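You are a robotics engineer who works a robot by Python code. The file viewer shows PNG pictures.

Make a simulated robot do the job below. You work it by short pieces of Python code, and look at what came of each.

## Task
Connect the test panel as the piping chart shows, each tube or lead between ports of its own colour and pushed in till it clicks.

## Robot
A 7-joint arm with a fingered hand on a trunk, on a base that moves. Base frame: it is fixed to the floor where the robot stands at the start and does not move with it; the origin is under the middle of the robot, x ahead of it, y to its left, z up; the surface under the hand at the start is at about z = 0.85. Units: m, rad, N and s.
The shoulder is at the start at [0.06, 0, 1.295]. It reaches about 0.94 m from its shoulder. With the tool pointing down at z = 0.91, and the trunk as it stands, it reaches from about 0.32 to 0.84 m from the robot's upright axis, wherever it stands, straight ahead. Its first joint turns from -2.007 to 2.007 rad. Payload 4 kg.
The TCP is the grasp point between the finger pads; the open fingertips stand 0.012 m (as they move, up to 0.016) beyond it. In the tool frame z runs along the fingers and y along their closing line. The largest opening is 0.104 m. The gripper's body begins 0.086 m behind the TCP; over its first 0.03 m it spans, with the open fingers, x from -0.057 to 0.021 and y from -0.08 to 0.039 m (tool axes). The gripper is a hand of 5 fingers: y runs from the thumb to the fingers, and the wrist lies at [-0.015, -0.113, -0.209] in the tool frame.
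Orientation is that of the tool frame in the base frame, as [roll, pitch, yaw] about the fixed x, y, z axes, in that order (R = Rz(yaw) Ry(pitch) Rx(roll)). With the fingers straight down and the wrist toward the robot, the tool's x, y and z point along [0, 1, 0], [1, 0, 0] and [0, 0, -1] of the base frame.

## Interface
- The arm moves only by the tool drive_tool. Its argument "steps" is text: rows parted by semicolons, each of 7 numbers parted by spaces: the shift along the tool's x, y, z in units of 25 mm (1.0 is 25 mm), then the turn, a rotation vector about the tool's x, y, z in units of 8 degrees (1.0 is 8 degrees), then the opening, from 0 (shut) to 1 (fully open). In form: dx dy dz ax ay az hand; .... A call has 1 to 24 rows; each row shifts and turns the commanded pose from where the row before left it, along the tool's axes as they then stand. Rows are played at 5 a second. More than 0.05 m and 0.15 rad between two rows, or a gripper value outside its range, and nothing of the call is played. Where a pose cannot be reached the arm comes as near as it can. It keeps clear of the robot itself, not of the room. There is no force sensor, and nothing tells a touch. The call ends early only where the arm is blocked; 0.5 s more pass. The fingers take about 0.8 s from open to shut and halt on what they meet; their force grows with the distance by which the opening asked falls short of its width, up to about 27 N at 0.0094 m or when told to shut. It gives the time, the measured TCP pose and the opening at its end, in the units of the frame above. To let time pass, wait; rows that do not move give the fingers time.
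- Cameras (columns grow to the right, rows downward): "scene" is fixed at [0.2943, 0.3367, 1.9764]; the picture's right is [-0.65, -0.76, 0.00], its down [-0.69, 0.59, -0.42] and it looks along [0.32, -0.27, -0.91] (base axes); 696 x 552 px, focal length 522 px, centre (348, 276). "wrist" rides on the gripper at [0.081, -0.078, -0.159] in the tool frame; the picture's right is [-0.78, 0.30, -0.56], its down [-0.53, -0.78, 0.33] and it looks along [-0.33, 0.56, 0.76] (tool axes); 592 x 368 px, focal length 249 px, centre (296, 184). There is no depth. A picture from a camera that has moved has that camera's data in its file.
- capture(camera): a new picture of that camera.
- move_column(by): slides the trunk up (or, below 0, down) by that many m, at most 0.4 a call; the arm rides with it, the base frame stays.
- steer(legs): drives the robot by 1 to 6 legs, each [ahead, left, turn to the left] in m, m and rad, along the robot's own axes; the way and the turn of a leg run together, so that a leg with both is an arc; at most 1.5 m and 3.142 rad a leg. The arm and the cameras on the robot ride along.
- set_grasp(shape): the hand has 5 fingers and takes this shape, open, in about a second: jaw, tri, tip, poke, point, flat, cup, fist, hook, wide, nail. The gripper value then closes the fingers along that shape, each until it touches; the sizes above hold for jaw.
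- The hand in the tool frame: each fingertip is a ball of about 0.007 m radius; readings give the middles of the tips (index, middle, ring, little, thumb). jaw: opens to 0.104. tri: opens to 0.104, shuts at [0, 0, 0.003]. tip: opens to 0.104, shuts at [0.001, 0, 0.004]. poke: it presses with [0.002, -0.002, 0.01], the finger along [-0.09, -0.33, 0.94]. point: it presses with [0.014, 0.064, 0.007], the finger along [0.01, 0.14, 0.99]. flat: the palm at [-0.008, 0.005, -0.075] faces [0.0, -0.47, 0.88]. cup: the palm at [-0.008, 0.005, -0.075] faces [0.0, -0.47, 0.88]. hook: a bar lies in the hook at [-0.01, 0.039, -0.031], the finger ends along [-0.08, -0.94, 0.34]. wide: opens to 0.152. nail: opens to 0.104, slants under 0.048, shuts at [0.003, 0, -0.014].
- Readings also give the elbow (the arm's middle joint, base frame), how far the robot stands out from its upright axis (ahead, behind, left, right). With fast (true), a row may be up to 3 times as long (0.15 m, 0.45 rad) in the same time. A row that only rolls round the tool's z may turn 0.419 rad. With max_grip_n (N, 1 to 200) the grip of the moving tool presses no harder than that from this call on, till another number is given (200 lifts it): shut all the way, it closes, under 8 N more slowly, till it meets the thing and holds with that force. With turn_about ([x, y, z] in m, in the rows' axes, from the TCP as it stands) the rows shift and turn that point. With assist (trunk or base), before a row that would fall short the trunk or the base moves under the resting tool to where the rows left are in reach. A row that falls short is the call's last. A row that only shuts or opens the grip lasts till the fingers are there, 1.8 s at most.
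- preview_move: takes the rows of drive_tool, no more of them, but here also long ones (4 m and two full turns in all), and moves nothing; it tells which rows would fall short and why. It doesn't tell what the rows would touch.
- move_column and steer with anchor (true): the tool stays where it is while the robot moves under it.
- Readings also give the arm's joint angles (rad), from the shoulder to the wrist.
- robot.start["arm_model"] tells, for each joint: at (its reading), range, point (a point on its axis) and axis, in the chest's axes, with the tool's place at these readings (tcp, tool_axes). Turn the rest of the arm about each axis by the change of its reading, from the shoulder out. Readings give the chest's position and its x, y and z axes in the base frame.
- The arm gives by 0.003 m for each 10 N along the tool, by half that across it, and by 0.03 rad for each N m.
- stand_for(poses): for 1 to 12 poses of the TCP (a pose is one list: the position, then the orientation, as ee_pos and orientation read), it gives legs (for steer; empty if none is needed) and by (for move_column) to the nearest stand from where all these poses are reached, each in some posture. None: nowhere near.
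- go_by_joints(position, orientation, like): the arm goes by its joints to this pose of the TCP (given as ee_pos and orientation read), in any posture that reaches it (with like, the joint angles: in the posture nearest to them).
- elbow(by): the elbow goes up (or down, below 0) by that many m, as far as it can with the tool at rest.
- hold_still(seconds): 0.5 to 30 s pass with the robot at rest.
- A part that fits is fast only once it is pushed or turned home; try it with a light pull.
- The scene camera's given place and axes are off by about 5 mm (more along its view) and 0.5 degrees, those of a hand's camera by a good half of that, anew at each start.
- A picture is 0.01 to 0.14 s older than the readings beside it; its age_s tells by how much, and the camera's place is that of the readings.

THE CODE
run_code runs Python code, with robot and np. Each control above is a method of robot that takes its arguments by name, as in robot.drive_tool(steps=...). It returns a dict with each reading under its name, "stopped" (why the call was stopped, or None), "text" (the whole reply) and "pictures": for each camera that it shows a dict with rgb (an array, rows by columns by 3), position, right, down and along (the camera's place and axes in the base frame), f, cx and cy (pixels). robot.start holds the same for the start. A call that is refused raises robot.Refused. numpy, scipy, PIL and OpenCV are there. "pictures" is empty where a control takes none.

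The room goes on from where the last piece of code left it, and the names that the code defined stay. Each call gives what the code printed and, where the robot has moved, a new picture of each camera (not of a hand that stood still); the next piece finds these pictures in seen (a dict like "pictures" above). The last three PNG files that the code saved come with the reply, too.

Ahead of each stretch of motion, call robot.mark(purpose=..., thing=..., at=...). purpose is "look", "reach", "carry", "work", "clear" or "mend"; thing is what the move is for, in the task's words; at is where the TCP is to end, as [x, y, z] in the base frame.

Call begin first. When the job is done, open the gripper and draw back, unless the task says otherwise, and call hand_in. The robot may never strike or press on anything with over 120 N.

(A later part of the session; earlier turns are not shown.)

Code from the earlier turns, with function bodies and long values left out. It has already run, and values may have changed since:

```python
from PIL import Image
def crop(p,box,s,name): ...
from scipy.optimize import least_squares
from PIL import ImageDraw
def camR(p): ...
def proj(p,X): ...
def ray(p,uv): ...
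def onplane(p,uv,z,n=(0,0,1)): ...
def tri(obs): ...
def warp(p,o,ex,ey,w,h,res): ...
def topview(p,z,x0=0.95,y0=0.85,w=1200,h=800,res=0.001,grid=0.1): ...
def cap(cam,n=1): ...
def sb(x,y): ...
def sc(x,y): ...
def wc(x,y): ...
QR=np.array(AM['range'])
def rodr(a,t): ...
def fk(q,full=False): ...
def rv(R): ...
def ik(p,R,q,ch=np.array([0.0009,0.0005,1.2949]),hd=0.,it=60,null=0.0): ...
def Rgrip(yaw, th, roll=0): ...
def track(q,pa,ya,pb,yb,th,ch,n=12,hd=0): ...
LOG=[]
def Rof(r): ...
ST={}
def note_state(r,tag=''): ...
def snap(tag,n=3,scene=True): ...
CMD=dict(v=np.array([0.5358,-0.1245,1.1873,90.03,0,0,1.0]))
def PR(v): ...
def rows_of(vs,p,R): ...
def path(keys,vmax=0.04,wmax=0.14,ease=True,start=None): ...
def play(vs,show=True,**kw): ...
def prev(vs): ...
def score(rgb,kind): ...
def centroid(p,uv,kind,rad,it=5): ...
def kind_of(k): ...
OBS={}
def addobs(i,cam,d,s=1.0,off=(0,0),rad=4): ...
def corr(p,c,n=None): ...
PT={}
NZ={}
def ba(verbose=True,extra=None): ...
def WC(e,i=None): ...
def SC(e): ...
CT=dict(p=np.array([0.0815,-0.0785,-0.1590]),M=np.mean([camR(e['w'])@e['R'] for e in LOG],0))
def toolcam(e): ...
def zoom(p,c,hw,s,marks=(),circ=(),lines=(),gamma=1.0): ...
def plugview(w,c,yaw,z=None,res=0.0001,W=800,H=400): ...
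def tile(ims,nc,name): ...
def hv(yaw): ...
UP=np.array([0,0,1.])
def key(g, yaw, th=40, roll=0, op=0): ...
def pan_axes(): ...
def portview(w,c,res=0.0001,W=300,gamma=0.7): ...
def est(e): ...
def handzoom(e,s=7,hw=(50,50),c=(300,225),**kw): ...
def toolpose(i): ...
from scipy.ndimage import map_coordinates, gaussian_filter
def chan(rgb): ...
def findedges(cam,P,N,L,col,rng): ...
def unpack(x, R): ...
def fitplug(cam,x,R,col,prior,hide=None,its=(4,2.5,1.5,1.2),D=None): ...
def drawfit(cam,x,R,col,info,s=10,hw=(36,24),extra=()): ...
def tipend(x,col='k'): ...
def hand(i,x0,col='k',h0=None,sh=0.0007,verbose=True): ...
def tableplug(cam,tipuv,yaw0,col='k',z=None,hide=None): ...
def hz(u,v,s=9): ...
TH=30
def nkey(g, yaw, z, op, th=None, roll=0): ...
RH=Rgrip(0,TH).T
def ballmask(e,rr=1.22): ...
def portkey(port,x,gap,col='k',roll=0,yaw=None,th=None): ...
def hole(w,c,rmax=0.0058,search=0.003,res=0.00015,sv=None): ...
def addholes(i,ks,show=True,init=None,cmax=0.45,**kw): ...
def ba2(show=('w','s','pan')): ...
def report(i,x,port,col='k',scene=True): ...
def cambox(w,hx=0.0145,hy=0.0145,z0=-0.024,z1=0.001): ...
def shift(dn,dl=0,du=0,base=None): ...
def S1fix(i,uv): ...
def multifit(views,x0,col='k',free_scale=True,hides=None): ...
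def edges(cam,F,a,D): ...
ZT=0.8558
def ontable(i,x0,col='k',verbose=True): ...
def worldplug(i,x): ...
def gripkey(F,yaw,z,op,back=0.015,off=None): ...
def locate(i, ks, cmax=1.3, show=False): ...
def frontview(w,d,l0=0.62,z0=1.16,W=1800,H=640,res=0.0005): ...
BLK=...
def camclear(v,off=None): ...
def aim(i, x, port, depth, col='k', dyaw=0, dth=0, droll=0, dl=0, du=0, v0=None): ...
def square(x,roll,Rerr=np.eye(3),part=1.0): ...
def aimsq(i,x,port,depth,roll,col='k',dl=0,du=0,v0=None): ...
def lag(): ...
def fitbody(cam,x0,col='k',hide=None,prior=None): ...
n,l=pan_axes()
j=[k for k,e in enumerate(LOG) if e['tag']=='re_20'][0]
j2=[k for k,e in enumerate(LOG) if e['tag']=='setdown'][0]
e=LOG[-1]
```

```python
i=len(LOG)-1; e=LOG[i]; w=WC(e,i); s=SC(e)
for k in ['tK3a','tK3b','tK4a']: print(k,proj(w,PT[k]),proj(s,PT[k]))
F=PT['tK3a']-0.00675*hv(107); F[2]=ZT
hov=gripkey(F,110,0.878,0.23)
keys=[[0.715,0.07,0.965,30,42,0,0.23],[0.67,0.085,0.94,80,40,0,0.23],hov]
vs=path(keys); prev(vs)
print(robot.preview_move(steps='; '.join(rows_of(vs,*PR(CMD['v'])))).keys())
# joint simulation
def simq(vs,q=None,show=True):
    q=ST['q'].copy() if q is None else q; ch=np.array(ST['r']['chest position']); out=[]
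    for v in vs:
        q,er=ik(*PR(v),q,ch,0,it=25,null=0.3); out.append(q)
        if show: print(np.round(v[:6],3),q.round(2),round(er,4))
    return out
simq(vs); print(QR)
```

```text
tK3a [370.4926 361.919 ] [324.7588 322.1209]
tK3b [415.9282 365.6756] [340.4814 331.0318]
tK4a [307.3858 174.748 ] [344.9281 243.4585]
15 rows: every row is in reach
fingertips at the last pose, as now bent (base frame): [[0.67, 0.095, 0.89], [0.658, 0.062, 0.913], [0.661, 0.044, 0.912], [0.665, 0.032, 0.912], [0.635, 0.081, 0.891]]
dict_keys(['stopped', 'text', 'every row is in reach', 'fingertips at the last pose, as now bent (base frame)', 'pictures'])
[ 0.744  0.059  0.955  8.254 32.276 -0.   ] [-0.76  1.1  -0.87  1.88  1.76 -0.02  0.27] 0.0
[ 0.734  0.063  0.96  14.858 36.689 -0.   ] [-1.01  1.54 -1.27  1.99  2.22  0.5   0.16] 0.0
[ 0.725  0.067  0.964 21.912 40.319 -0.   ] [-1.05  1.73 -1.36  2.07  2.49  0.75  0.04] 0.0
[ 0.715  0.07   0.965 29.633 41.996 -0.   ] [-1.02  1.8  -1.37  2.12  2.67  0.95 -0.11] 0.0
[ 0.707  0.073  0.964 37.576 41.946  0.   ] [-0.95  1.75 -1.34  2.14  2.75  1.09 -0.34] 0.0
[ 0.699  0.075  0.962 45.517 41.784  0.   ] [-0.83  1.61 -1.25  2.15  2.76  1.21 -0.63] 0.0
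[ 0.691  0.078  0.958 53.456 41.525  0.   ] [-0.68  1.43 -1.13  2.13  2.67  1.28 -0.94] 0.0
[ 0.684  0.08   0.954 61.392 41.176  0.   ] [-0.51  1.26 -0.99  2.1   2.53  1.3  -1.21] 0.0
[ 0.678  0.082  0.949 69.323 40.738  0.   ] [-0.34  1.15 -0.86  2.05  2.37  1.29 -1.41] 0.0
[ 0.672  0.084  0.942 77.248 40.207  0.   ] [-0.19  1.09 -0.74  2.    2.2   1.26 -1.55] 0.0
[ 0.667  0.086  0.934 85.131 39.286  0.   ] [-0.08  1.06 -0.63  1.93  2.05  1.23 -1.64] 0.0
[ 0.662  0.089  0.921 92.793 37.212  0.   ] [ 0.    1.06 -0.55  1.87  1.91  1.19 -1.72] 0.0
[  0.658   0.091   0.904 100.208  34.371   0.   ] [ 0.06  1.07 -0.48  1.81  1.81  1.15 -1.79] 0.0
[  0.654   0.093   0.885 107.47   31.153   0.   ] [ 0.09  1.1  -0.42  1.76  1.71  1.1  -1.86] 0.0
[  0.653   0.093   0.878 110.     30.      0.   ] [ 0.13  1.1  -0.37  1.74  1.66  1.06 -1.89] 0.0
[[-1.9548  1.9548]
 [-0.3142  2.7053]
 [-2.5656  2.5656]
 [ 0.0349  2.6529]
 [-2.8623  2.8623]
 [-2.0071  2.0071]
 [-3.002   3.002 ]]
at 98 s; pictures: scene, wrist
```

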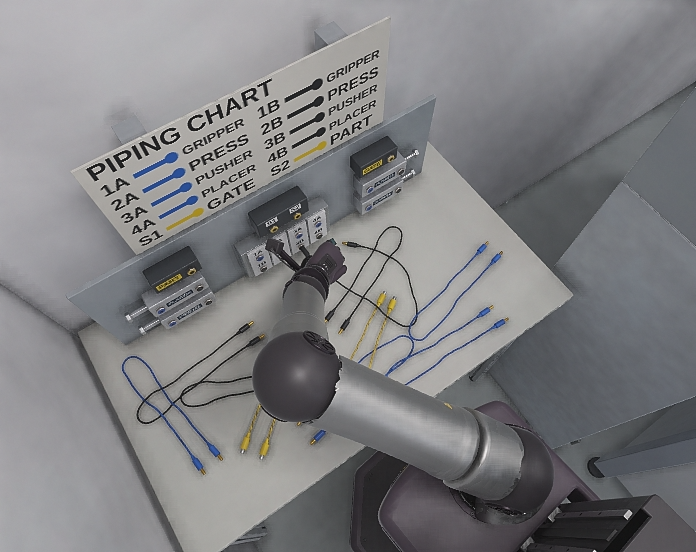

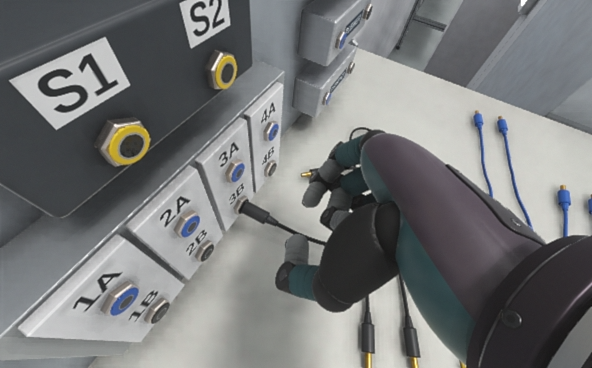

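```python
def toH(i,F,yaw):
    p,R=toolpose(i); M=(R@RH); f=M.T@(np.array(F)-p); a=M.T@hv(yaw)
    return np.r_[f,np.arctan2(a[1],a[0]),np.arcsin(a[2])]
def seeplug(F,yaw,col='k',tag='hover'):
    e=snap(tag); i=len(LOG)-1
    x,info=ontable(i,toH(i,F,yaw),col); F2,y2=worldplug(i,x)
    print('plug front',F2.round(4),'heading',round(y2,1),'moved mm',((F2-F)*1e3).round(1))
    drawfit(toolcam(e),x,RH,col,info,s=8,hw=(60,45)).save('fit.png')
    return i,x,F2,y2
hov=gripkey(F,110,0.868,0.23)
keys=[[0.715,0.07,0.965,30,42,0,0.23],[0.67,0.085,0.935,80,40,0,0.23],hov]
robot.mark(purpose='reach',thing='black tube for 1B-GRIPPER, first plug',at=[float(a) for a in hov[:3]])
r=play(path(keys))
i,x,F2,y2=seeplug(F,107)
```

```text
t 101.3 pos [0.6512 0.0935 0.866 ] err mm [-1.7  0.1 -2. ] deg [0.02 0.35 0.03] open 0.0236 q [-0.44  1.73 -1.22  1.74  2.39  1.82 -1.54] elb [0.5131, 0.2668, 1.1488] chest [0.1428, 0.1204, 1.2035]
on table [ 10.    1.7 -11.2] [-5.3 -0.1] {'end': (5, 0.03), 'body': (17, -0.02), 'front': (3, 0.03), 'tip': (6, 0.1), 'rim': (5, -0.12), 'rear': (2, -0.01)} tips [[-4.4, -19.2, 13.8], [-5.8, 20.3, 14.6]]
plug front [0.6444 0.1033 0.8558] heading 104.7 moved mm [-0.5 -0.5 -0. ]
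at 101 s; pictures: scene, wrist, fit.png
```

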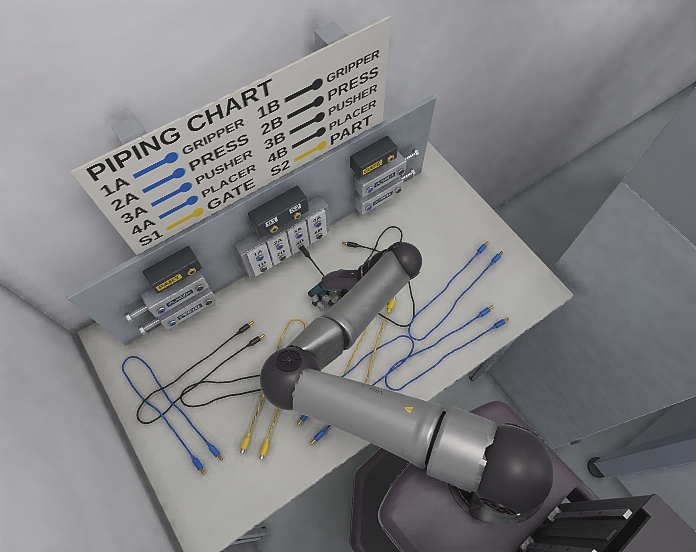

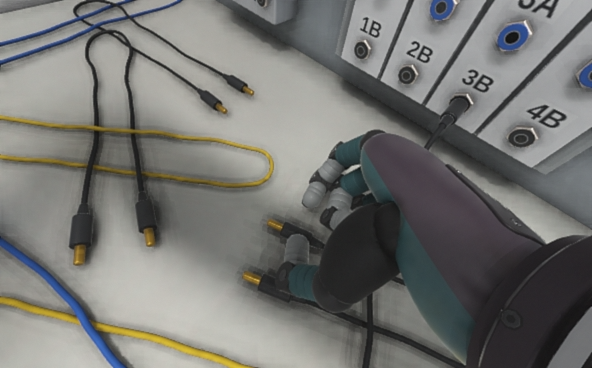

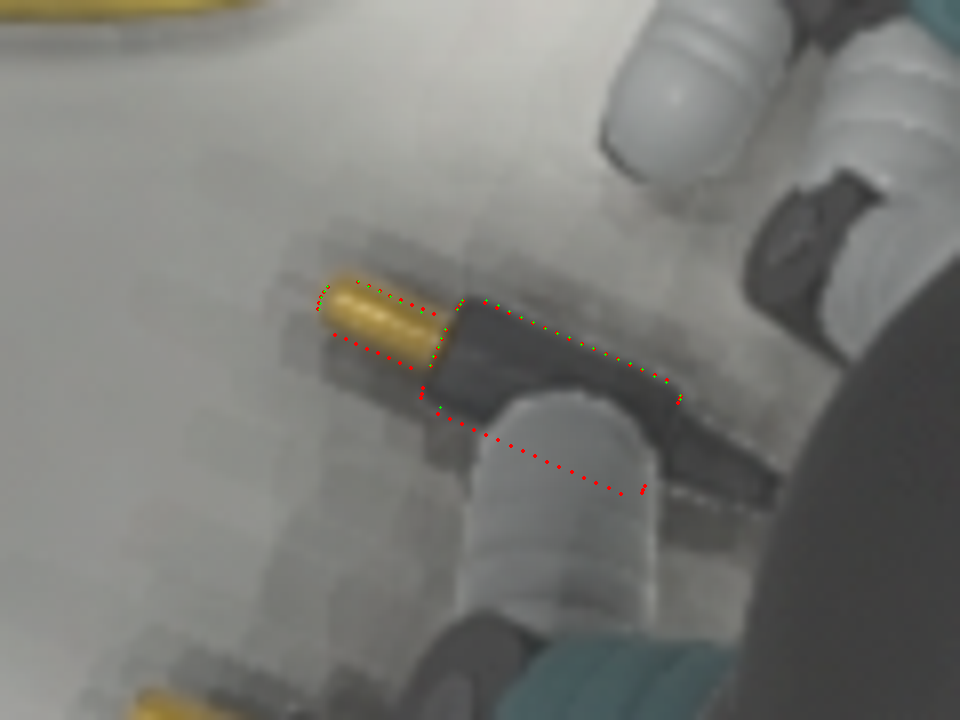

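```python
def downkey(i,F,yaw,op,dy=3,fx=0.0098,fy=0.0015,fz=0.0113,v0=None):
    v0=CMD['v'] if v0 is None else v0; p,R=toolpose(i); off=p-v0[:3]
    a0=R@RH[:,0]; yerr=(np.degrees(np.arctan2(a0[1],a0[0]))-v0[3]+180)%360-180
    yw=yaw+dy-yerr; yw=v0[3]+(yw-v0[3]+180)%360-180
    a=hv(yaw); q=np.array(F)-a*fx-np.cross(UP,a)*fy-UP*fz-off
    return np.array([*q,yw,TH,0,op])
def pinch(vd,lift=0.016):
    v1=vd.copy(); v1[2]+=0.008
    play([v1,vd],show=True)
    v=vd.copy(); v[6]=0; play([v],max_grip_n=5)
    vs=[]
    for k in (1,2):
        u=v.copy(); u[2]+=lift*k/2; vs.append(u)
    return play(vs)
vd=downkey(i,F2,y2,0.23); print(vd.round(4))
robot.mark(purpose='reach',thing='black tube for 1B-GRIPPER, first plug',at=[float(a) for a in vd[:3]])
r=pinch(vd)
e=snap('lifted'); i=len(LOG)-1
x,info=hand(i,[0.0098,0.0022,0.0108,-0.04,0]); drawfit(toolcam(e),x,RH,'k',info,s=8,hw=(60,45)).save('fit.png')
```

```text
[  0.6517   0.093    0.8455 107.7014  30.       0.       0.23  ]
t 102.3 pos [0.6512 0.0903 0.8505] err mm [-0.5 -2.7  5. ] deg [-0.45  0.93  0.09] open 0.0235 q [-0.41  1.68 -1.12  1.72  2.34  1.71 -1.59] elb [0.517, 0.2606, 1.1696] chest [0.1411, 0.121, 1.2071]
t 104.1 pos [0.6514 0.0923 0.848 ] err mm [-0.3 -0.7  2.5] deg [-0.28  0.57  0.09] open 0.0065 q [-0.41  1.68 -1.12  1.72  2.35  1.7  -1.6 ] elb [0.5185, 0.2576, 1.1713] chest [0.142, 0.1208, 1.2068]
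t 105.2 pos [0.6497 0.0929 0.8595] err mm [-2.  -0.1 -2. ] deg [0.06 0.26 0.03] open 0.0054 q [-0.39  1.61 -1.09  1.75  2.28  1.69 -1.64] elb [0.5218, 0.2536, 1.1907] chest [0.1425, 0.1208, 1.2053]
in hand [ 9.5  5.1 10.2] [3.1 0.3] {'end': (5, -0.01), 'body': (4, -0.1), 'front': (5, 0.22), 'tip': (9, 0.18), 'rim': (5, -0.05), 'rear': (2, 0.62)} tips [[-4.7, -9.2, 11.8], [-4.6, 12.9, 14.8]]
at 107 s; pictures: scene, wrist, fit.png
```

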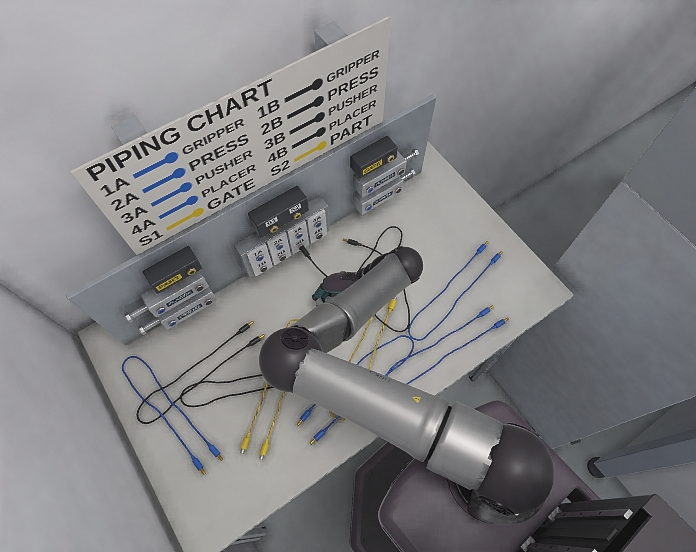

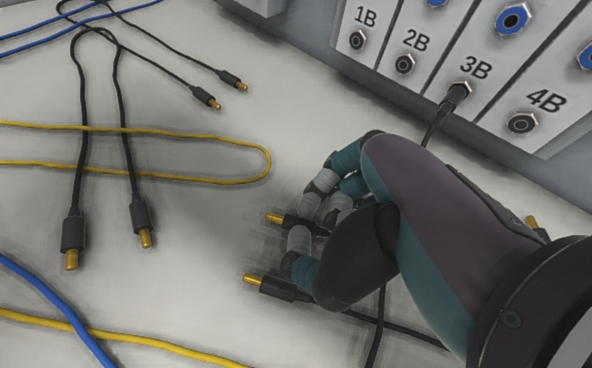

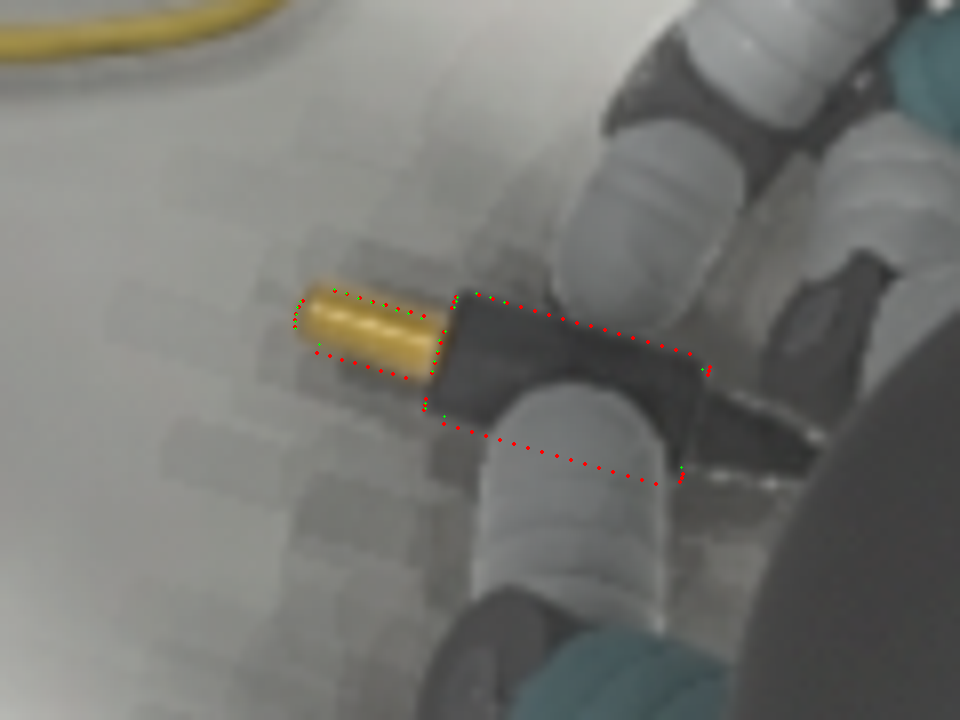

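```python
for j in range(len(LOG)):
    e=LOG[j]
    if e['op']<0.012 and j>20: print(j,e['tag'],e['op'],(e['tips'][[0,4]]@RH*1e3).round(1).tolist(),e['p'].round(4))
x2,info=hand(i,x,h0=0.008,sh=0.01); print(info['sd'])
print((LOG[i]['tips']@RH*1e3).round(1))
s=SC(LOG[i]); p,R=toolpose(i); 
zoom(s,proj(s,p),(50,40),10,gamma=0.7).save('z.png')
```

```text
21 in3B2 0.0042 [[-4.4, -8.8, 12.9], [-7.7, 13.5, 13.1]] [0.7871 0.0437 0.9068]
22 back3B 0.0045 [[-2.7, -7.4, 13.0], [-4.3, 14.3, 13.7]] [0.7852 0.0425 0.9066]
23 grip12 0.0053 [[-2.7, -8.8, 13.0], [-4.7, 14.4, 14.5]] [0.7846 0.0411 0.9066]
24 push 0.0048 [[-2.3, -7.9, 12.9], [-4.8, 13.4, 12.9]] [0.7897 0.0419 0.9062]
25 back2 0.005 [[-4.0, -9.5, 12.3], [-4.8, 12.8, 14.5]] [0.78   0.0427 0.9066]
28 re_shut 0.0081 [[-4.1, -10.0, 13.9], [-4.5, 14.5, 13.9]] [0.7421 0.0539 0.846 ]
29 re_lift 0.0077 [[-4.1, -10.0, 13.9], [-4.5, 14.5, 13.9]] [0.7416 0.0542 0.8684]
30 re_20 0.0065 [[-3.2, -7.3, 14.8], [-5.4, 12.8, 14.0]] [0.7417 0.0534 0.8819]
33 shut 0.0107 [[-3.2, -9.9, 14.3], [-6.1, 14.4, 13.7]] [0.7256 0.0455 0.8427]
34 lift 0.0067 [[-4.1, -8.6, 12.7], [-5.3, 13.6, 14.0]] [0.7256 0.0431 0.8611]
35 pre3B 0.0047 [[-2.2, -8.5, 13.2], [-4.7, 12.6, 14.6]] [0.7661 0.0485 0.9063]
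36 near3B 0.0047 [[-2.2, -8.5, 13.2], [-4.7, 12.6, 14.6]] [0.7729 0.0438 0.9069]
37 in3B 0.0048 [[-2.7, -8.1, 12.4], [-4.7, 12.6, 14.6]] [0.7809 0.0429 0.9061]
38 home3B 0.0047 [[-3.6, -6.2, 15.1], [-6.0, 13.6, 14.6]] [0.7854 0.0406 0.906 ]
39 home3B2 0.0048 [[-3.3, -7.7, 14.3], [-6.0, 13.6, 14.6]] [0.7885 0.0407 0.9073]
40 home3B3 0.0052 [[-3.3, -7.7, 14.3], [-7.4, 12.3, 14.8]] [0.792  0.0411 0.9073]
41 home3B4 0.0052 [[-3.0, -8.0, 12.8], [-7.9, 12.3, 14.0]] [0.7936 0.0402 0.9064]
42 pull3B 0.0046 [[-3.0, -8.0, 12.8], [-5.2, 13.2, 13.6]] [0.791  0.0423 0.9073]
43 pull3B2 0.0041 [[-3.0, -8.0, 12.8], [-5.2, 13.2, 13.6]] [0.7893 0.0417 0.9083]
44 neutral3B 0.0042 [[-3.0, -8.0, 12.8], [-5.2, 13.2, 13.6]] [0.7894 0.0417 0.9084]
45 home3B5 0.0041 [[-3.0, -8.0, 12.8], [-10.6, 12.3, 12.4]] [0.7958 0.0398 0.9053]
46 pull3B3 0.0027 [[-3.0, -8.0, 12.8], [-6.7, 12.7, 13.8]] [0.7908 0.0407 0.9068]
47 neutral2 0.0027 [[-3.0, -8.0, 12.8], [-7.3, 11.8, 12.5]] [0.7915 0.0417 0.9064]
49 reclose 0.0035 [[-3.6, -7.3, 12.6], [-5.8, 12.5, 14.2]] [0.7899 0.0403 0.9051]
50 step 0.0032 [[-3.6, -7.3, 12.6], [-5.8, 12.5, 14.2]] [0.7904 0.04   0.905 ]
51 step 0.0033 [[-3.6, -7.3, 12.6], [-6.3, 12.8, 13.5]] [0.7905 0.0395 0.9065]
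52 step 0.0032 [[-3.6, -7.3, 12.6], [-6.3, 12.8, 13.5]] [0.7932 0.0392 0.9055]
53 step 0.0033 [[-3.6, -7.3, 12.6], [-7.5, 12.9, 13.4]] [0.7929 0.0399 0.9068]
54 step 0.0033 [[-3.6, -7.3, 12.6], [-7.5, 12.9, 13.4]] [0.7948 0.0397 0.9061]
55 step 0.0036 [[-3.6, -7.3, 12.6], [-8.8, 12.9, 12.9]] [0.7957 0.0398 0.906 ]
56 step 0.003 [[-3.6, -7.3, 12.6], [-6.2, 13.5, 13.5]] [0.7934 0.0388 0.9056]
57 step 0.0027 [[-3.6, -7.3, 12.6], [-5.8, 12.5, 14.2]] [0.794  0.0402 0.9064]
58 step 0.0022 [[-3.6, -7.3, 12.6], [-5.8, 12.5, 14.2]] [0.7902 0.041  0.9054]
59 step 0.0019 [[-3.6, -7.3, 12.6], [-5.8, 12.5, 14.2]] [0.789  0.0416 0.9059]
60 home 0.0029 [[-3.6, -7.3, 12.6], [-9.9, 12.1, 12.5]] [0.7933 0.0384 0.9075]
61 lightpull 0.0027 [[-3.6, -7.3, 12.6], [-7.3, 12.9, 12.5]] [0.7908 0.0389 0.9055]
63 reclose 0.0067 [[-4.2, -9.0, 14.0], [-4.4, 12.7, 14.4]] [0.7878 0.0409 0.9066]
64 step 0.0066 [[-4.2, -9.0, 14.0], [-6.7, 12.9, 15.2]] [0.7888 0.0404 0.9065]
65 step 0.0066 [[-4.2, -9.0, 14.0], [-6.7, 12.9, 15.2]] [0.7901 0.041  0.9058]
66 step 0.0067 [[-4.2, -9.0, 14.0], [-7.3, 13.2, 14.6]] [0.793  0.0407 0.906 ]
67 reclose 0.0041 [[-3.1, -7.4, 14.5], [-5.2, 13.7, 14.9]] [0.7877 0.0405 0.9047]
68 home 0.0039 [[-3.1, -7.4, 14.5], [-7.7, 11.5, 13.2]] [0.7927 0.0394 0.9059]
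69 lightpull 0.0035 [[-3.0, -7.7, 13.2], [-6.8, 12.7, 13.6]] [0.7921 0.0395 0.9061]
74 lifted 0.0054 [[-4.7, -9.2, 11.8], [-4.6, 12.9, 14.8]] [0.6497 0.0929 0.8595]
in hand [10.   3.7  7.4] [4.4 2.3] {'end': (5, -0.05), 'body': (4, -0.09), 'front': (5, 0.35), 'tip': (9, 0.18), 'rim': (5, -0.13), 'rear': (2, 0.04)} tips [[-4.7, -9.2, 11.8], [-4.6, 12.9, 14.8]]
[0.0001 0.0004 0.0009 0.0144 0.0242]
[[ -4.7  -9.2  11.8]
 [-34.6   3.5  42.7]
 [-52.5   5.4  40.8]
 [-65.9   6.3  38.8]
 [ -4.6  12.9  14.8]]
at 107 s; pictures: z.png
```

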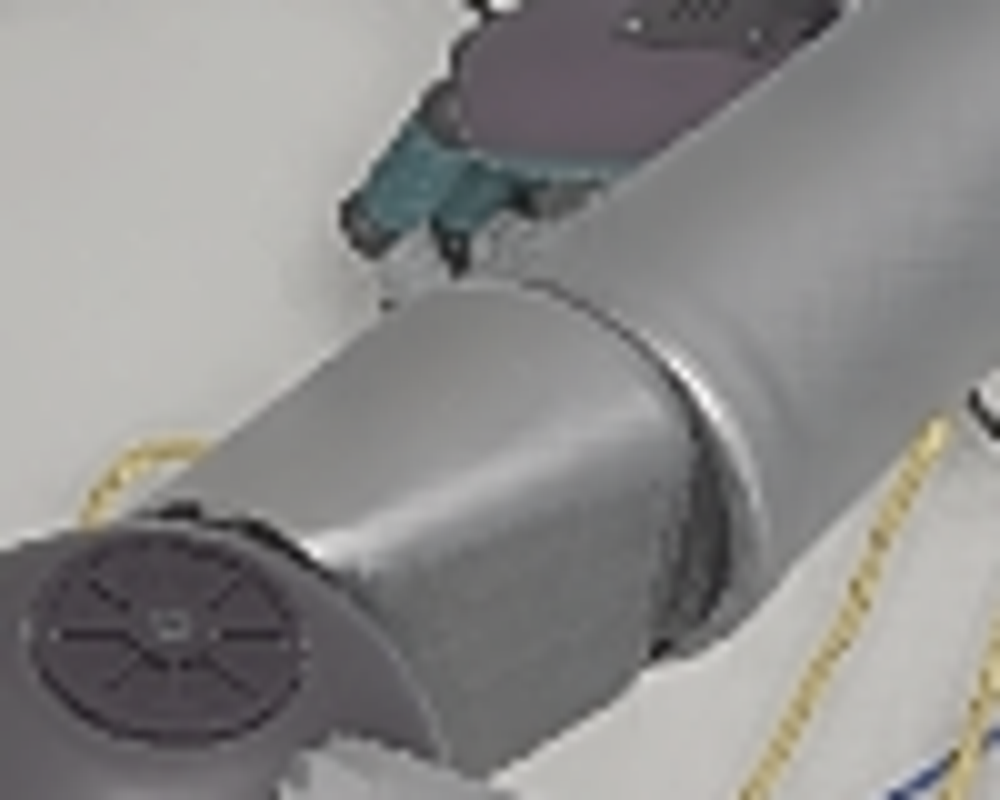

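```python
robot.mark(purpose='carry',thing='black tube for 1B-GRIPPER, first plug',at=[float(a) for a in PT['1B']-0.03*n])
v=CMD['v'].copy(); v[2]+=0.006; v[0]+=0.002
r=play([v],max_grip_n=20)
e=snap('firm'); i=len(LOG)-1
x,info=hand(i,x2,h0=0.0076,sh=0.003); drawfit(toolcam(e),x,RH,'k',info,s=8,hw=(60,45)).save('fit.png')
```

```text
t 107.7 pos [0.6509 0.0921 0.8661] err mm [-2.8 -0.9 -1.4] deg [0.06 0.26 0.03] open 0.0044 q [-0.39  1.6  -1.09  1.75  2.27  1.69 -1.63] elb [0.5224, 0.2551, 1.1992] chest [0.1425, 0.1208, 1.2053]
in hand [10.8  3.9  7.7] [4.1 1.9] {'end': (5, -0.08), 'body': (11, 0.01), 'front': (6, 0.16), 'tip': (11, 0.45), 'rim': (5, -0.16), 'rear': (3, -0.02)} tips [[-2.2, -8.9, 13.8], [-4.6, 12.9, 14.8]]
at 109 s; pictures: scene, wrist, fit.png
```

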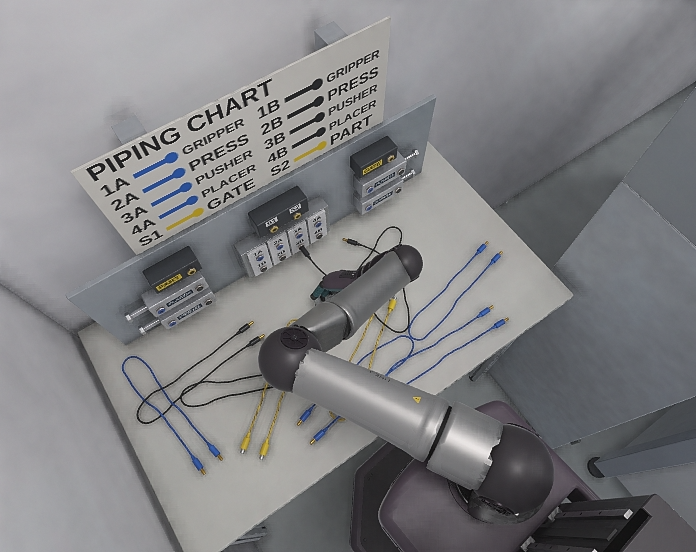

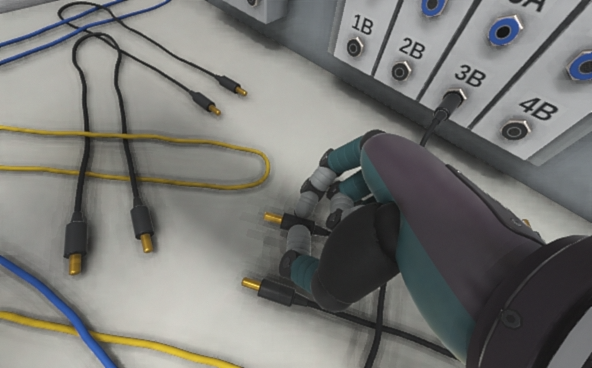

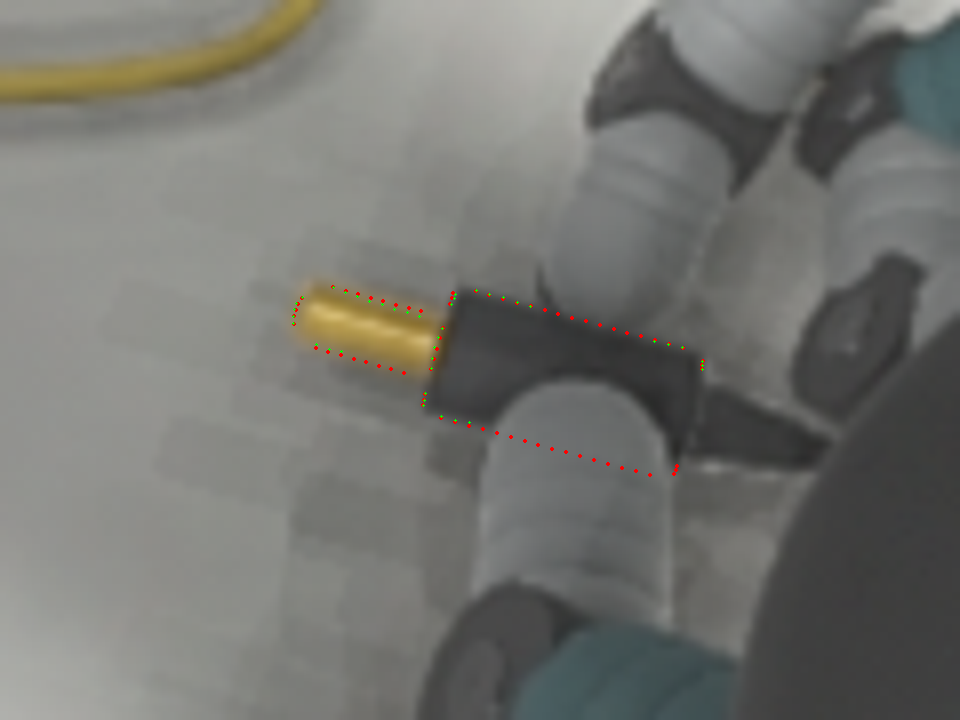

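```python
xs=x.copy(); xs[2]=0.0076
def prekey(x,port,gap=0.012,roll=0,col='k',off=np.array([-0.0025,0.0005,-0.001])):
    u=square(x,roll); R=Rgrip(u[0],u[1],roll)
    return np.array([*(PT[port]-gap*n-R@tipend(x,col)-off),u[0],u[1],roll,0])
pk=prekey(x,'1B'); print(pk.round(4),camclear(pk))
keys=[[0.668,0.105,0.905,92,32,0,0],[0.705,0.135,0.925,45,38,0,0],[*(pk[:3]-0.03*n+[0,0,0.005]),2,32,0,0],pk]
vs=path(keys); prev(vs); _=simq(vs)
```

```text
[  0.776    0.1471   0.9114 -10.3203  28.0693   0.       0.    ] 38.1
17 rows: every row is in reach
fingertips at the last pose, as now bent (base frame): [[0.771, 0.138, 0.924], [0.74, 0.155, 0.957], [0.723, 0.16, 0.955], [0.711, 0.164, 0.954], [0.772, 0.16, 0.925]]
[  0.657   0.096   0.879 103.956  30.477   0.   ] [-0.26  1.34 -0.86  1.79  2.07  1.44 -1.73] 0.0
[ 0.664  0.102  0.898 96.464 31.431  0.   ] [-0.2   1.18 -0.73  1.87  2.04  1.27 -1.73] 0.0
[ 0.671  0.107  0.907 88.975 32.409  0.   ] [-0.16  1.09 -0.63  1.93  2.1   1.14 -1.72] 0.0
[ 0.677  0.112  0.913 81.513 33.57   0.   ] [-0.15  1.03 -0.55  1.98  2.2   1.04 -1.73] 0.0
[ 0.682  0.118  0.917 74.067 34.828  0.   ] [-0.16  1.   -0.5   2.02  2.34  0.97 -1.73] 0.0
[ 0.688  0.123  0.921 66.613 36.044  0.   ] [-0.22  0.99 -0.5   2.06  2.5   0.93 -1.7 ] 0.0
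[ 0.694  0.127  0.923 59.132 37.077  0.   ] [-0.34  1.01 -0.55  2.09  2.67  0.9  -1.63] 0.0
[ 0.699  0.132  0.925 51.614 37.779  0.   ] [-0.53  1.07 -0.67  2.11  2.81  0.86 -1.47] 0.0
[ 0.706  0.135  0.925 44.066 37.996  0.   ] [-0.82  1.27 -0.91  2.1   2.85  0.81 -1.06] 0.0041
[ 0.712  0.139  0.925 36.523 37.671  0.   ] [-1.03  1.47 -1.08  2.08  2.78  0.7  -0.6 ] 0.0
[ 0.718  0.143  0.923 29.01  36.908  0.   ] [-1.14  1.58 -1.17  2.04  2.59  0.57 -0.2 ] 0.0
[ 0.724  0.146  0.922 21.538 35.81   0.   ] [-1.17  1.54 -1.16  1.98  2.32  0.41  0.11] 0.0
[ 0.731  0.148  0.92  14.106 34.473  0.   ] [-1.07  1.33 -0.99  1.9   1.94  0.11  0.38] 0.0
[ 0.74   0.15   0.918  6.702 32.985  0.   ] [-0.7   1.04 -0.49  1.8   1.86 -0.4   0.21] 0.0
[ 0.751  0.15   0.916 -0.669 31.347  0.   ] [-0.53  1.01 -0.26  1.68  1.98 -0.64  0.05] 0.0
[ 0.769  0.148  0.913 -7.837 28.974  0.   ] [-0.36  1.05 -0.06  1.52  2.04 -0.85 -0.05] 0.0
[  0.776   0.147   0.911 -10.32   28.069   0.   ] [-0.28  1.07  0.06  1.45  2.   -0.96 -0.07] 0.0
at 113 s; pictures: scene, wrist
```

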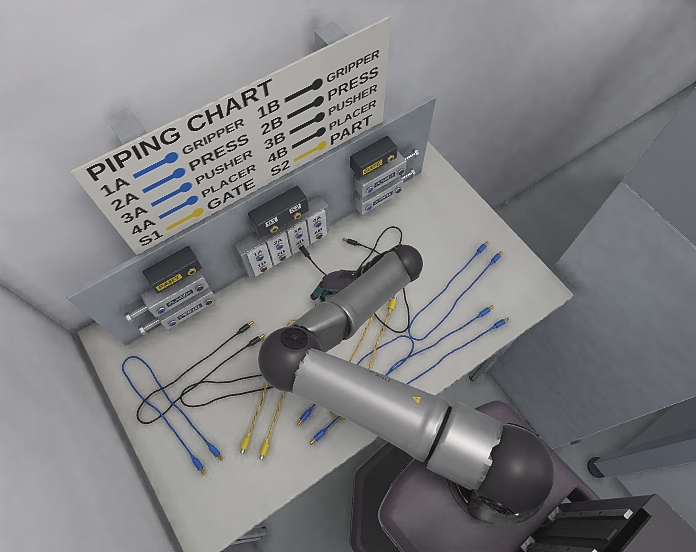

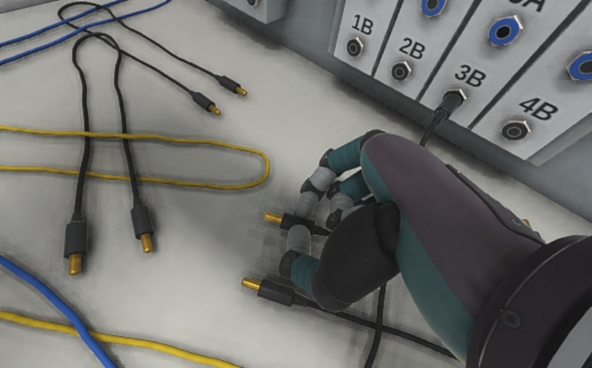

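```python
def look(port,ks,x0,col='k',tag='pre',h0=None,sh=0.0007,scene=True):
    e=snap(tag+port); i=len(LOG)-1
    ims=locate(i,ks)
    x,info=hand(i,x0,col,h0=h0,sh=sh); d,F,a=report(i,x,port,col,scene)
    tc=toolcam(e); p,R=toolpose(i); Pt=R.T@(PT[port]-p)
    im=drawfit(tc,x,RH,col,info,s=9,hw=(60,40),extra=[Pt]); im.save('fit.png')
    print('lag',lag()); return i,x,d
r=play(vs)
i,x,d=look('1B',['1A','1B','2A','2B','3A','S1'],x)
```

```text
t 120.5 pos [0.7739 0.1464 0.9096] err mm [-2.1 -0.7 -1.8] deg [0.04 0.05 0.19] open 0.0046 q [-0.65  1.14 -0.51  1.46  2.61 -0.69 -0.37] elb [0.4484, 0.3143, 1.3506] chest [0.1425, 0.1219, 1.2053]
resid {'1A': [-0.7, 0.1], '2A': [0.0, -3.4], 'S1': [0.3, 0.2]} nz [-0.0007 -0.0013  0.0121 -0.0004  0.0007 -0.0011]
in hand [10.6  3.7  8.9] [0.9 5.5] {'end': (5, 0.05), 'body': (11, -0.07), 'front': (6, -0.12), 'tip': (16, -0.12), 'rim': (5, 0.0), 'rear': (3, 0.01)} tips [[-3.5, -9.1, 12.8], [-4.6, 12.9, 14.8]]
tip end - hole (in, left, up) mm [-11.1  -7.7  -7.2]  heading/pitch deg [-3.   3.6]
 scene: px off [-2.78  0.13] -> shift mm [-1.5  6.1 11.2]
lag [-2.1 -0.9 -1.8]
at 122 s; pictures: scene, wrist, fit.png
```

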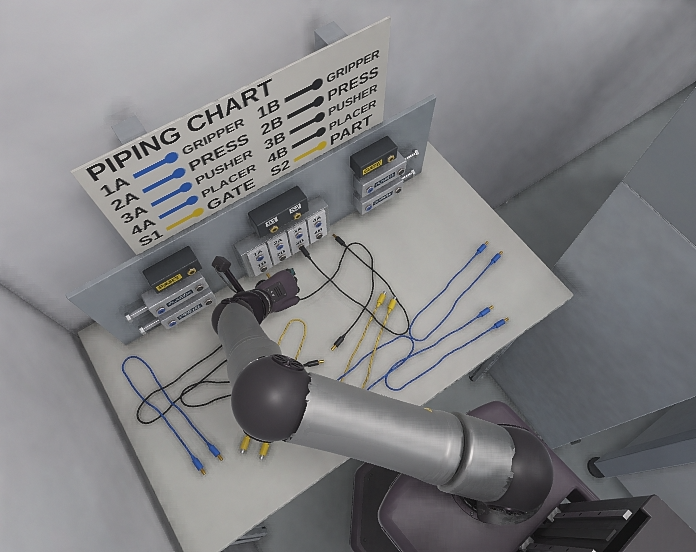

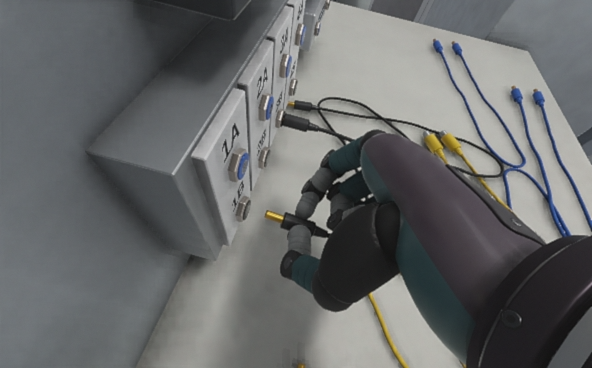

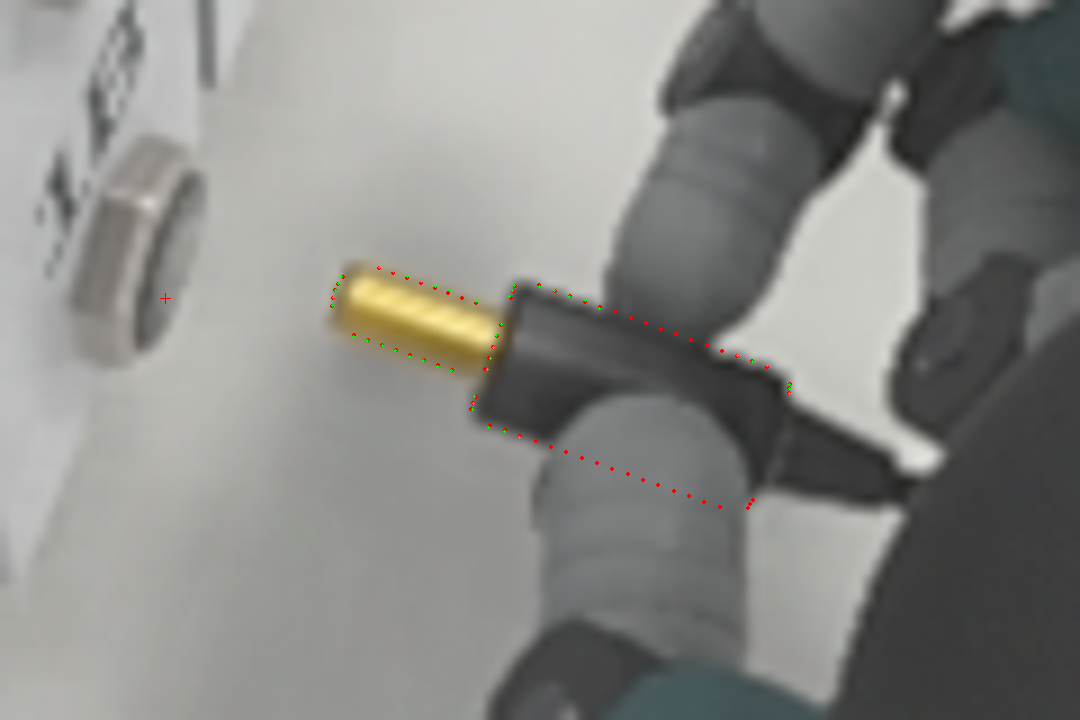

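```python
for k in [k for k in OBS if k[0]==i]: OBS.pop(k)
NZ.pop(i,None); ba(False)
w=WC(LOG[i],i); w2=WC(LOG[72],72); w3=WC(LOG[73],73)
ims=[zoom(w,proj(w,PT[k]),(20,20),10,marks=[PT[k]],gamma=0.8) for k in ['1A','1B','2A','2B']]+[zoom(w2,proj(w2,PT[k]),(33,33),6,marks=[PT[k]],gamma=0.8) for k in ['1A','1B','2A','S1']]+[zoom(w3,proj(w3,PT[k]),(20,20),10,marks=[PT[k]],gamma=0.8) for k in ['1B','2B','3A','4B']]
tile(ims,4,'z.png')
```

```text
at 122 s; pictures: z.png
```

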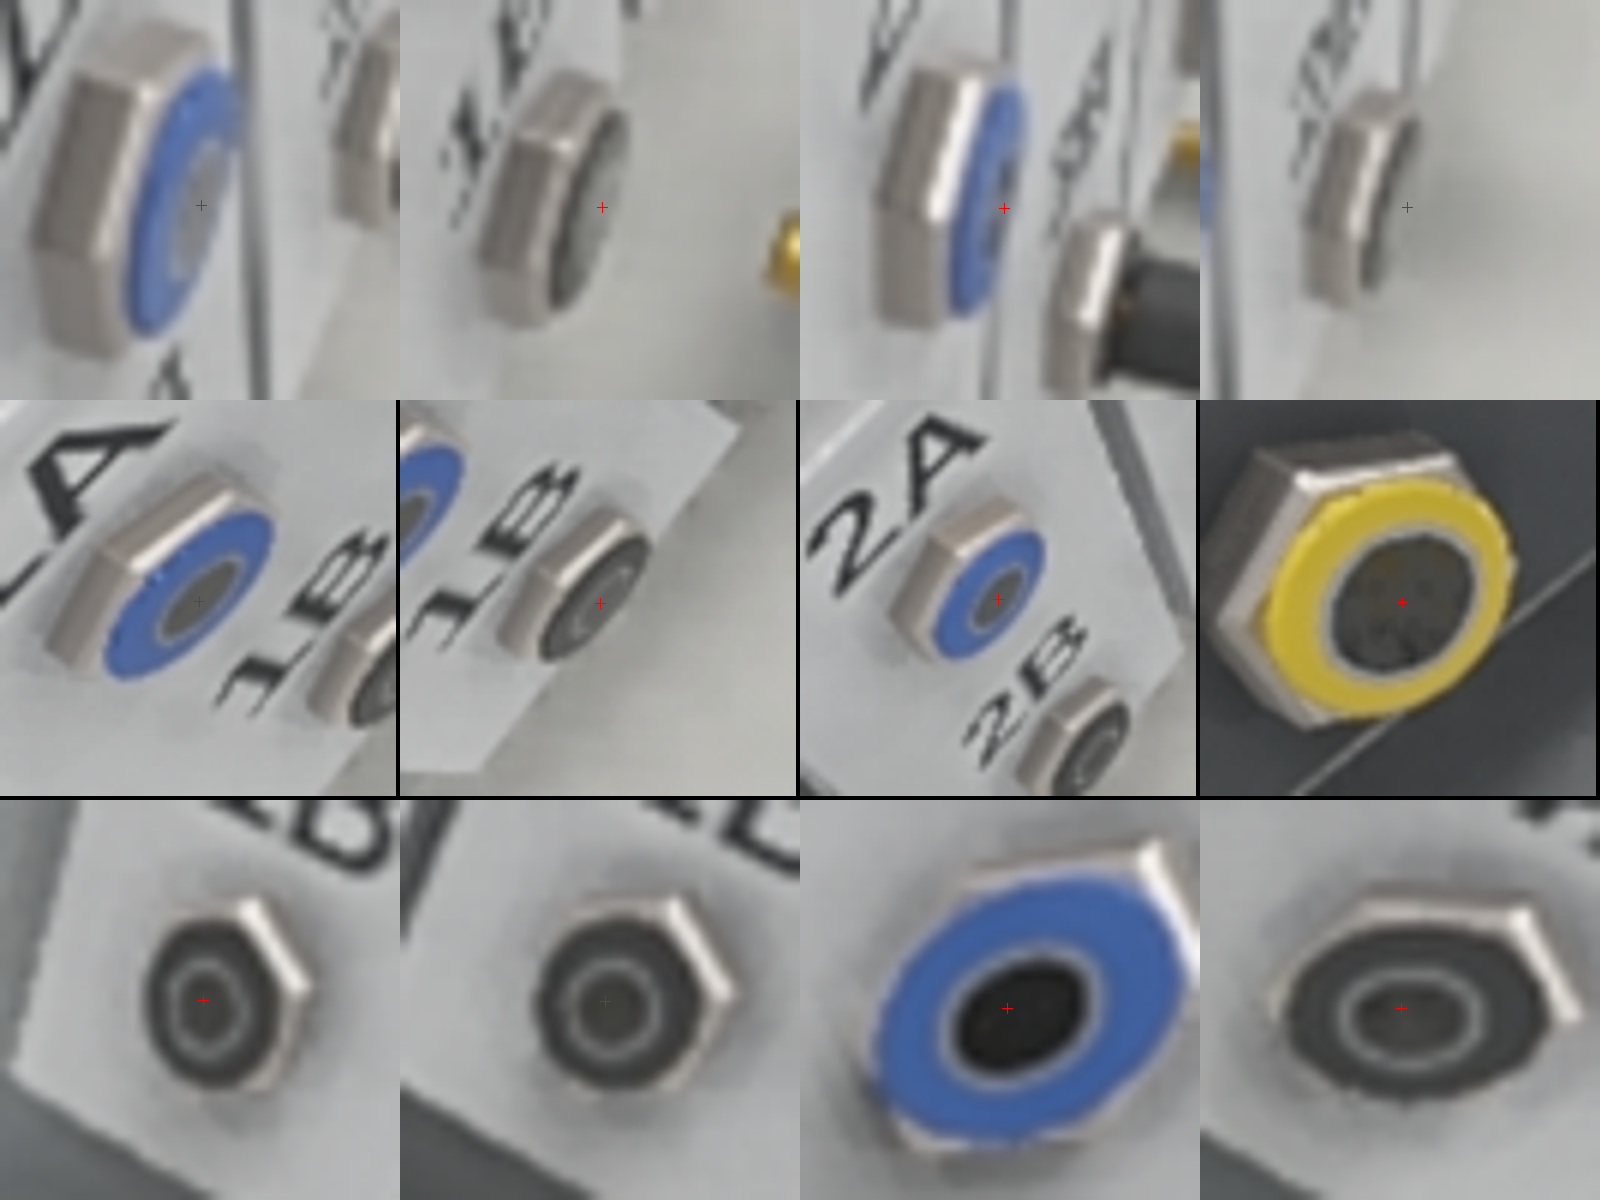

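```python
from scipy.ndimage import gaussian_filter
RING={'blue':[0.007,0.0012],'black':[0.007,0.0012],'yel':[0.0085,0.0012]}
def rkind(k): return 'yel' if k in('S1','S2','GATE','PART') else ('blue' if k.endswith('A') else 'black')
def ringpts(cam,c,rc,tc,ph):
    r=np.cos(ph)[:,None]*l+np.sin(ph)[:,None]*UP; vd=cam['position']-c; vd/=np.linalg.norm(vd); sd=r@vd
    wgt=np.clip(0.5+sd/0.12,0,1)
    P=c+rc*r+(wgt*tc+(1-wgt)*0.0002)[:,None]*n; T=np.cross(n,r)
    uv=proj(cam,P); t=proj(cam,P+T*1e-4)-uv; t/=np.linalg.norm(t,axis=1)[:,None]; nn=np.c_[t[:,1],-t[:,0]]
    s=np.sign(((proj(cam,P+r*1e-4)-uv)*nn).sum(1)); return uv,nn*s[:,None],sd
def ringfit(cam,c,kind,free=False,rngs=(3,2,1.2,1.0),d0=(0,0),near=None,hide=None):
    a=cam['rgb'].astype(float)
    I={'blue':a[...,2]-a[...,0],'black':-a.mean(2),'yel':(a[...,0]+a[...,1])/2-a[...,2]}[kind]; I=gaussian_filter(I,0.4)
    ph=np.radians(np.arange(0,360,7.5)); x=np.r_[d0,np.array(RING[kind])*1e3]
    vd=cam['position']-c; graze=abs(vd@n)/np.linalg.norm(vd)
    for rng in rngs:
        uv,nn,sd=ringpts(cam,c,x[2]*1e-3,x[3]*1e-3,ph); uv=uv+x[:2]; ts=np.arange(-rng-1,rng+1.01,0.1); m=np.full((len(ph),2),np.nan)
        for j in range(len(ph)):
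            if (kind=='black' and graze<0.4 and sd[j]<-0.25) or (near is not None and sd[j]<near): continue
            pts=uv[j]+ts[:,None]*nn[j]
            if pts.min()<1 or pts[:,0].max()>a.shape[1]-1 or pts[:,1].max()>a.shape[0]-1: continue
            f=map_coordinates(I,[pts[:,1]-.5,pts[:,0]-.5],order=3,mode='nearest',prefilter=False); d=-np.gradient(f,0.1)
            mm=np.abs(ts)<=rng; q=np.where(mm)[0][np.argmax(d[mm])]
            if d[q]>10 and d[q]>=d[q-1] and d[q]>=d[q+1]: m[j]=uv[j]+ts[q]*nn[j]
        ok=~np.isnan(m[:,0])
        if hide is not None: ok&=~hide(uv)
        if ok.sum()<10: return None,None
        def f(x):
            u2,_,_=ringpts(cam,c,x[2]*1e-3,x[3]*1e-3,ph)
            return np.r_[((u2+x[:2]-m)*nn).sum(1)[ok]/0.25,(x[2:]-np.array(RING[kind])*1e3)/(1.0 if free else 0.05)]
        s=least_squares(f,x,loss='cauchy',f_scale=1.5); x=s.x
    res=s.fun[:ok.sum()]*0.25
    return x,dict(n=int(ok.sum()),rms=float(np.sqrt(np.mean(np.minimum(res**2,1)))),m=m[ok],uv=ringpts(cam,c,x[2]*1e-3,x[3]*1e-3,ph)[0]+x[:2],g=graze)
def drawring(cam,c,x,info,hw=20,s=8):
    im=zoom(cam,proj(cam,c),(hw,hw),s,gamma=0.8); x0,y0,_=im.info['o']; d=ImageDraw.Draw(im)
    if x is None: return im
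    for u,v in (info['uv']-[x0,y0])*s: d.ellipse([u-1.2,v-1.2,u+1.2,v+1.2],fill='red')
    for u,v in (info['m']-[x0,y0])*s: d.ellipse([u-1,v-1,u+1,v+1],fill='lime')
    return im
ims=[]
for j,ks in [(72,['1A','2A','3A','4A','1B','2B','4B','S2']),(73,['1B','2B','4B','3A','2A']),(i,['1A','1B','2A','2B','3A','4A','4B'])]:
    w=WC(LOG[j],j)
    for k in ks:
        xx,info=ringfit(w,PT[k],rkind(k),free=True); ims.append(drawring(w,PT[k],xx,info))
        if xx is not None:
            X,cst=hole(w,PT[k],rmax=0.0048,search=0.0015,sv=0.003)
            print(j,k,xx.round(2),info['n'],round(info['rms'],2),'graze',round(info['g'],2),'hole',(proj(w,X)-proj(w,PT[k])).round(2),round(cst,2))
tile(ims,5,'z.png')
```

```text
72 1A [-0.06 -0.46  7.37  1.09] 48 0.2 graze 0.44 hole [ 0.24 -0.27] 0.08
72 2A [ 0.19 -0.19  7.14  1.42] 48 0.17 graze 0.44 hole [ 0.16 -0.19] 0.12
72 3A [-0.06 -0.18  7.12  1.4 ] 44 0.18 graze 0.4 hole [-0.14  0.02] 0.21
72 4A [-0.32 -0.26  7.02  1.24] 41 0.16 graze 0.35 hole [ 0.   -0.13] 0.3
72 1B [-0.13 -0.49  7.45  0.99] 28 0.11 graze 0.35 hole [ 0.24 -0.18] 0.62
72 2B [-0.47 -0.57  7.39  0.81] 28 0.1 graze 0.34 hole [ 0.09 -0.22] 0.34
72 4B [-0.47 -0.28  7.18  0.78] 28 0.07 graze 0.3 hole [-0.59  0.01] 1.91
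72 S2 [0.34 0.2  7.53 1.14] 48 0.14 graze 0.56 hole [0.04 0.29] 0.32
73 1B [0.46 0.64 7.39 0.75] 48 0.11 graze 0.8 hole [0.36 0.75] 0.14
73 2B [0.83 0.56 7.44 0.83] 48 0.12 graze 0.85 hole [0.72 0.79] 0.12
73 4B [1.14 0.7  7.61 0.37] 48 0.17 graze 0.86 hole [0.87 0.93] 0.11
73 3A [1.53 0.59 7.53 0.91] 48 0.12 graze 0.95 hole [1.21 0.83] 0.04
73 2A [1.2  0.6  7.47 1.11] 30 0.08 graze 0.92 hole [1.03 0.73] 0.09
76 1A [-0.52 -0.23  7.25  1.17] 39 0.16 graze 0.23 hole [-0.52  0.39] 0.99
76 1B [-0.69  0.44  7.28  1.02] 28 0.1 graze 0.18 hole [ 0.3  -1.63] 1.63
76 2A [-0.82 -0.48  7.23  1.  ] 40 0.22 graze 0.19 hole [-0.59  0.19] 0.92
76 2B [-1.01 -0.11  7.33  0.93] 27 0.06 graze 0.15 hole [ 0.29 -0.46] 1.15
76 3A [-0.83 -0.78  7.24  1.17] 44 0.35 graze 0.15 hole [0.11 2.64] 0.86
76 4A [-0.43 -0.89  7.02  1.67] 46 0.34 graze 0.13 hole [0.07 1.46] 3.24
76 4B [-0.77 -0.4   7.42  1.  ] 28 0.12 graze 0.12 hole [ 0.25 -0.03] 3.39
at 122 s; pictures: z.png
```

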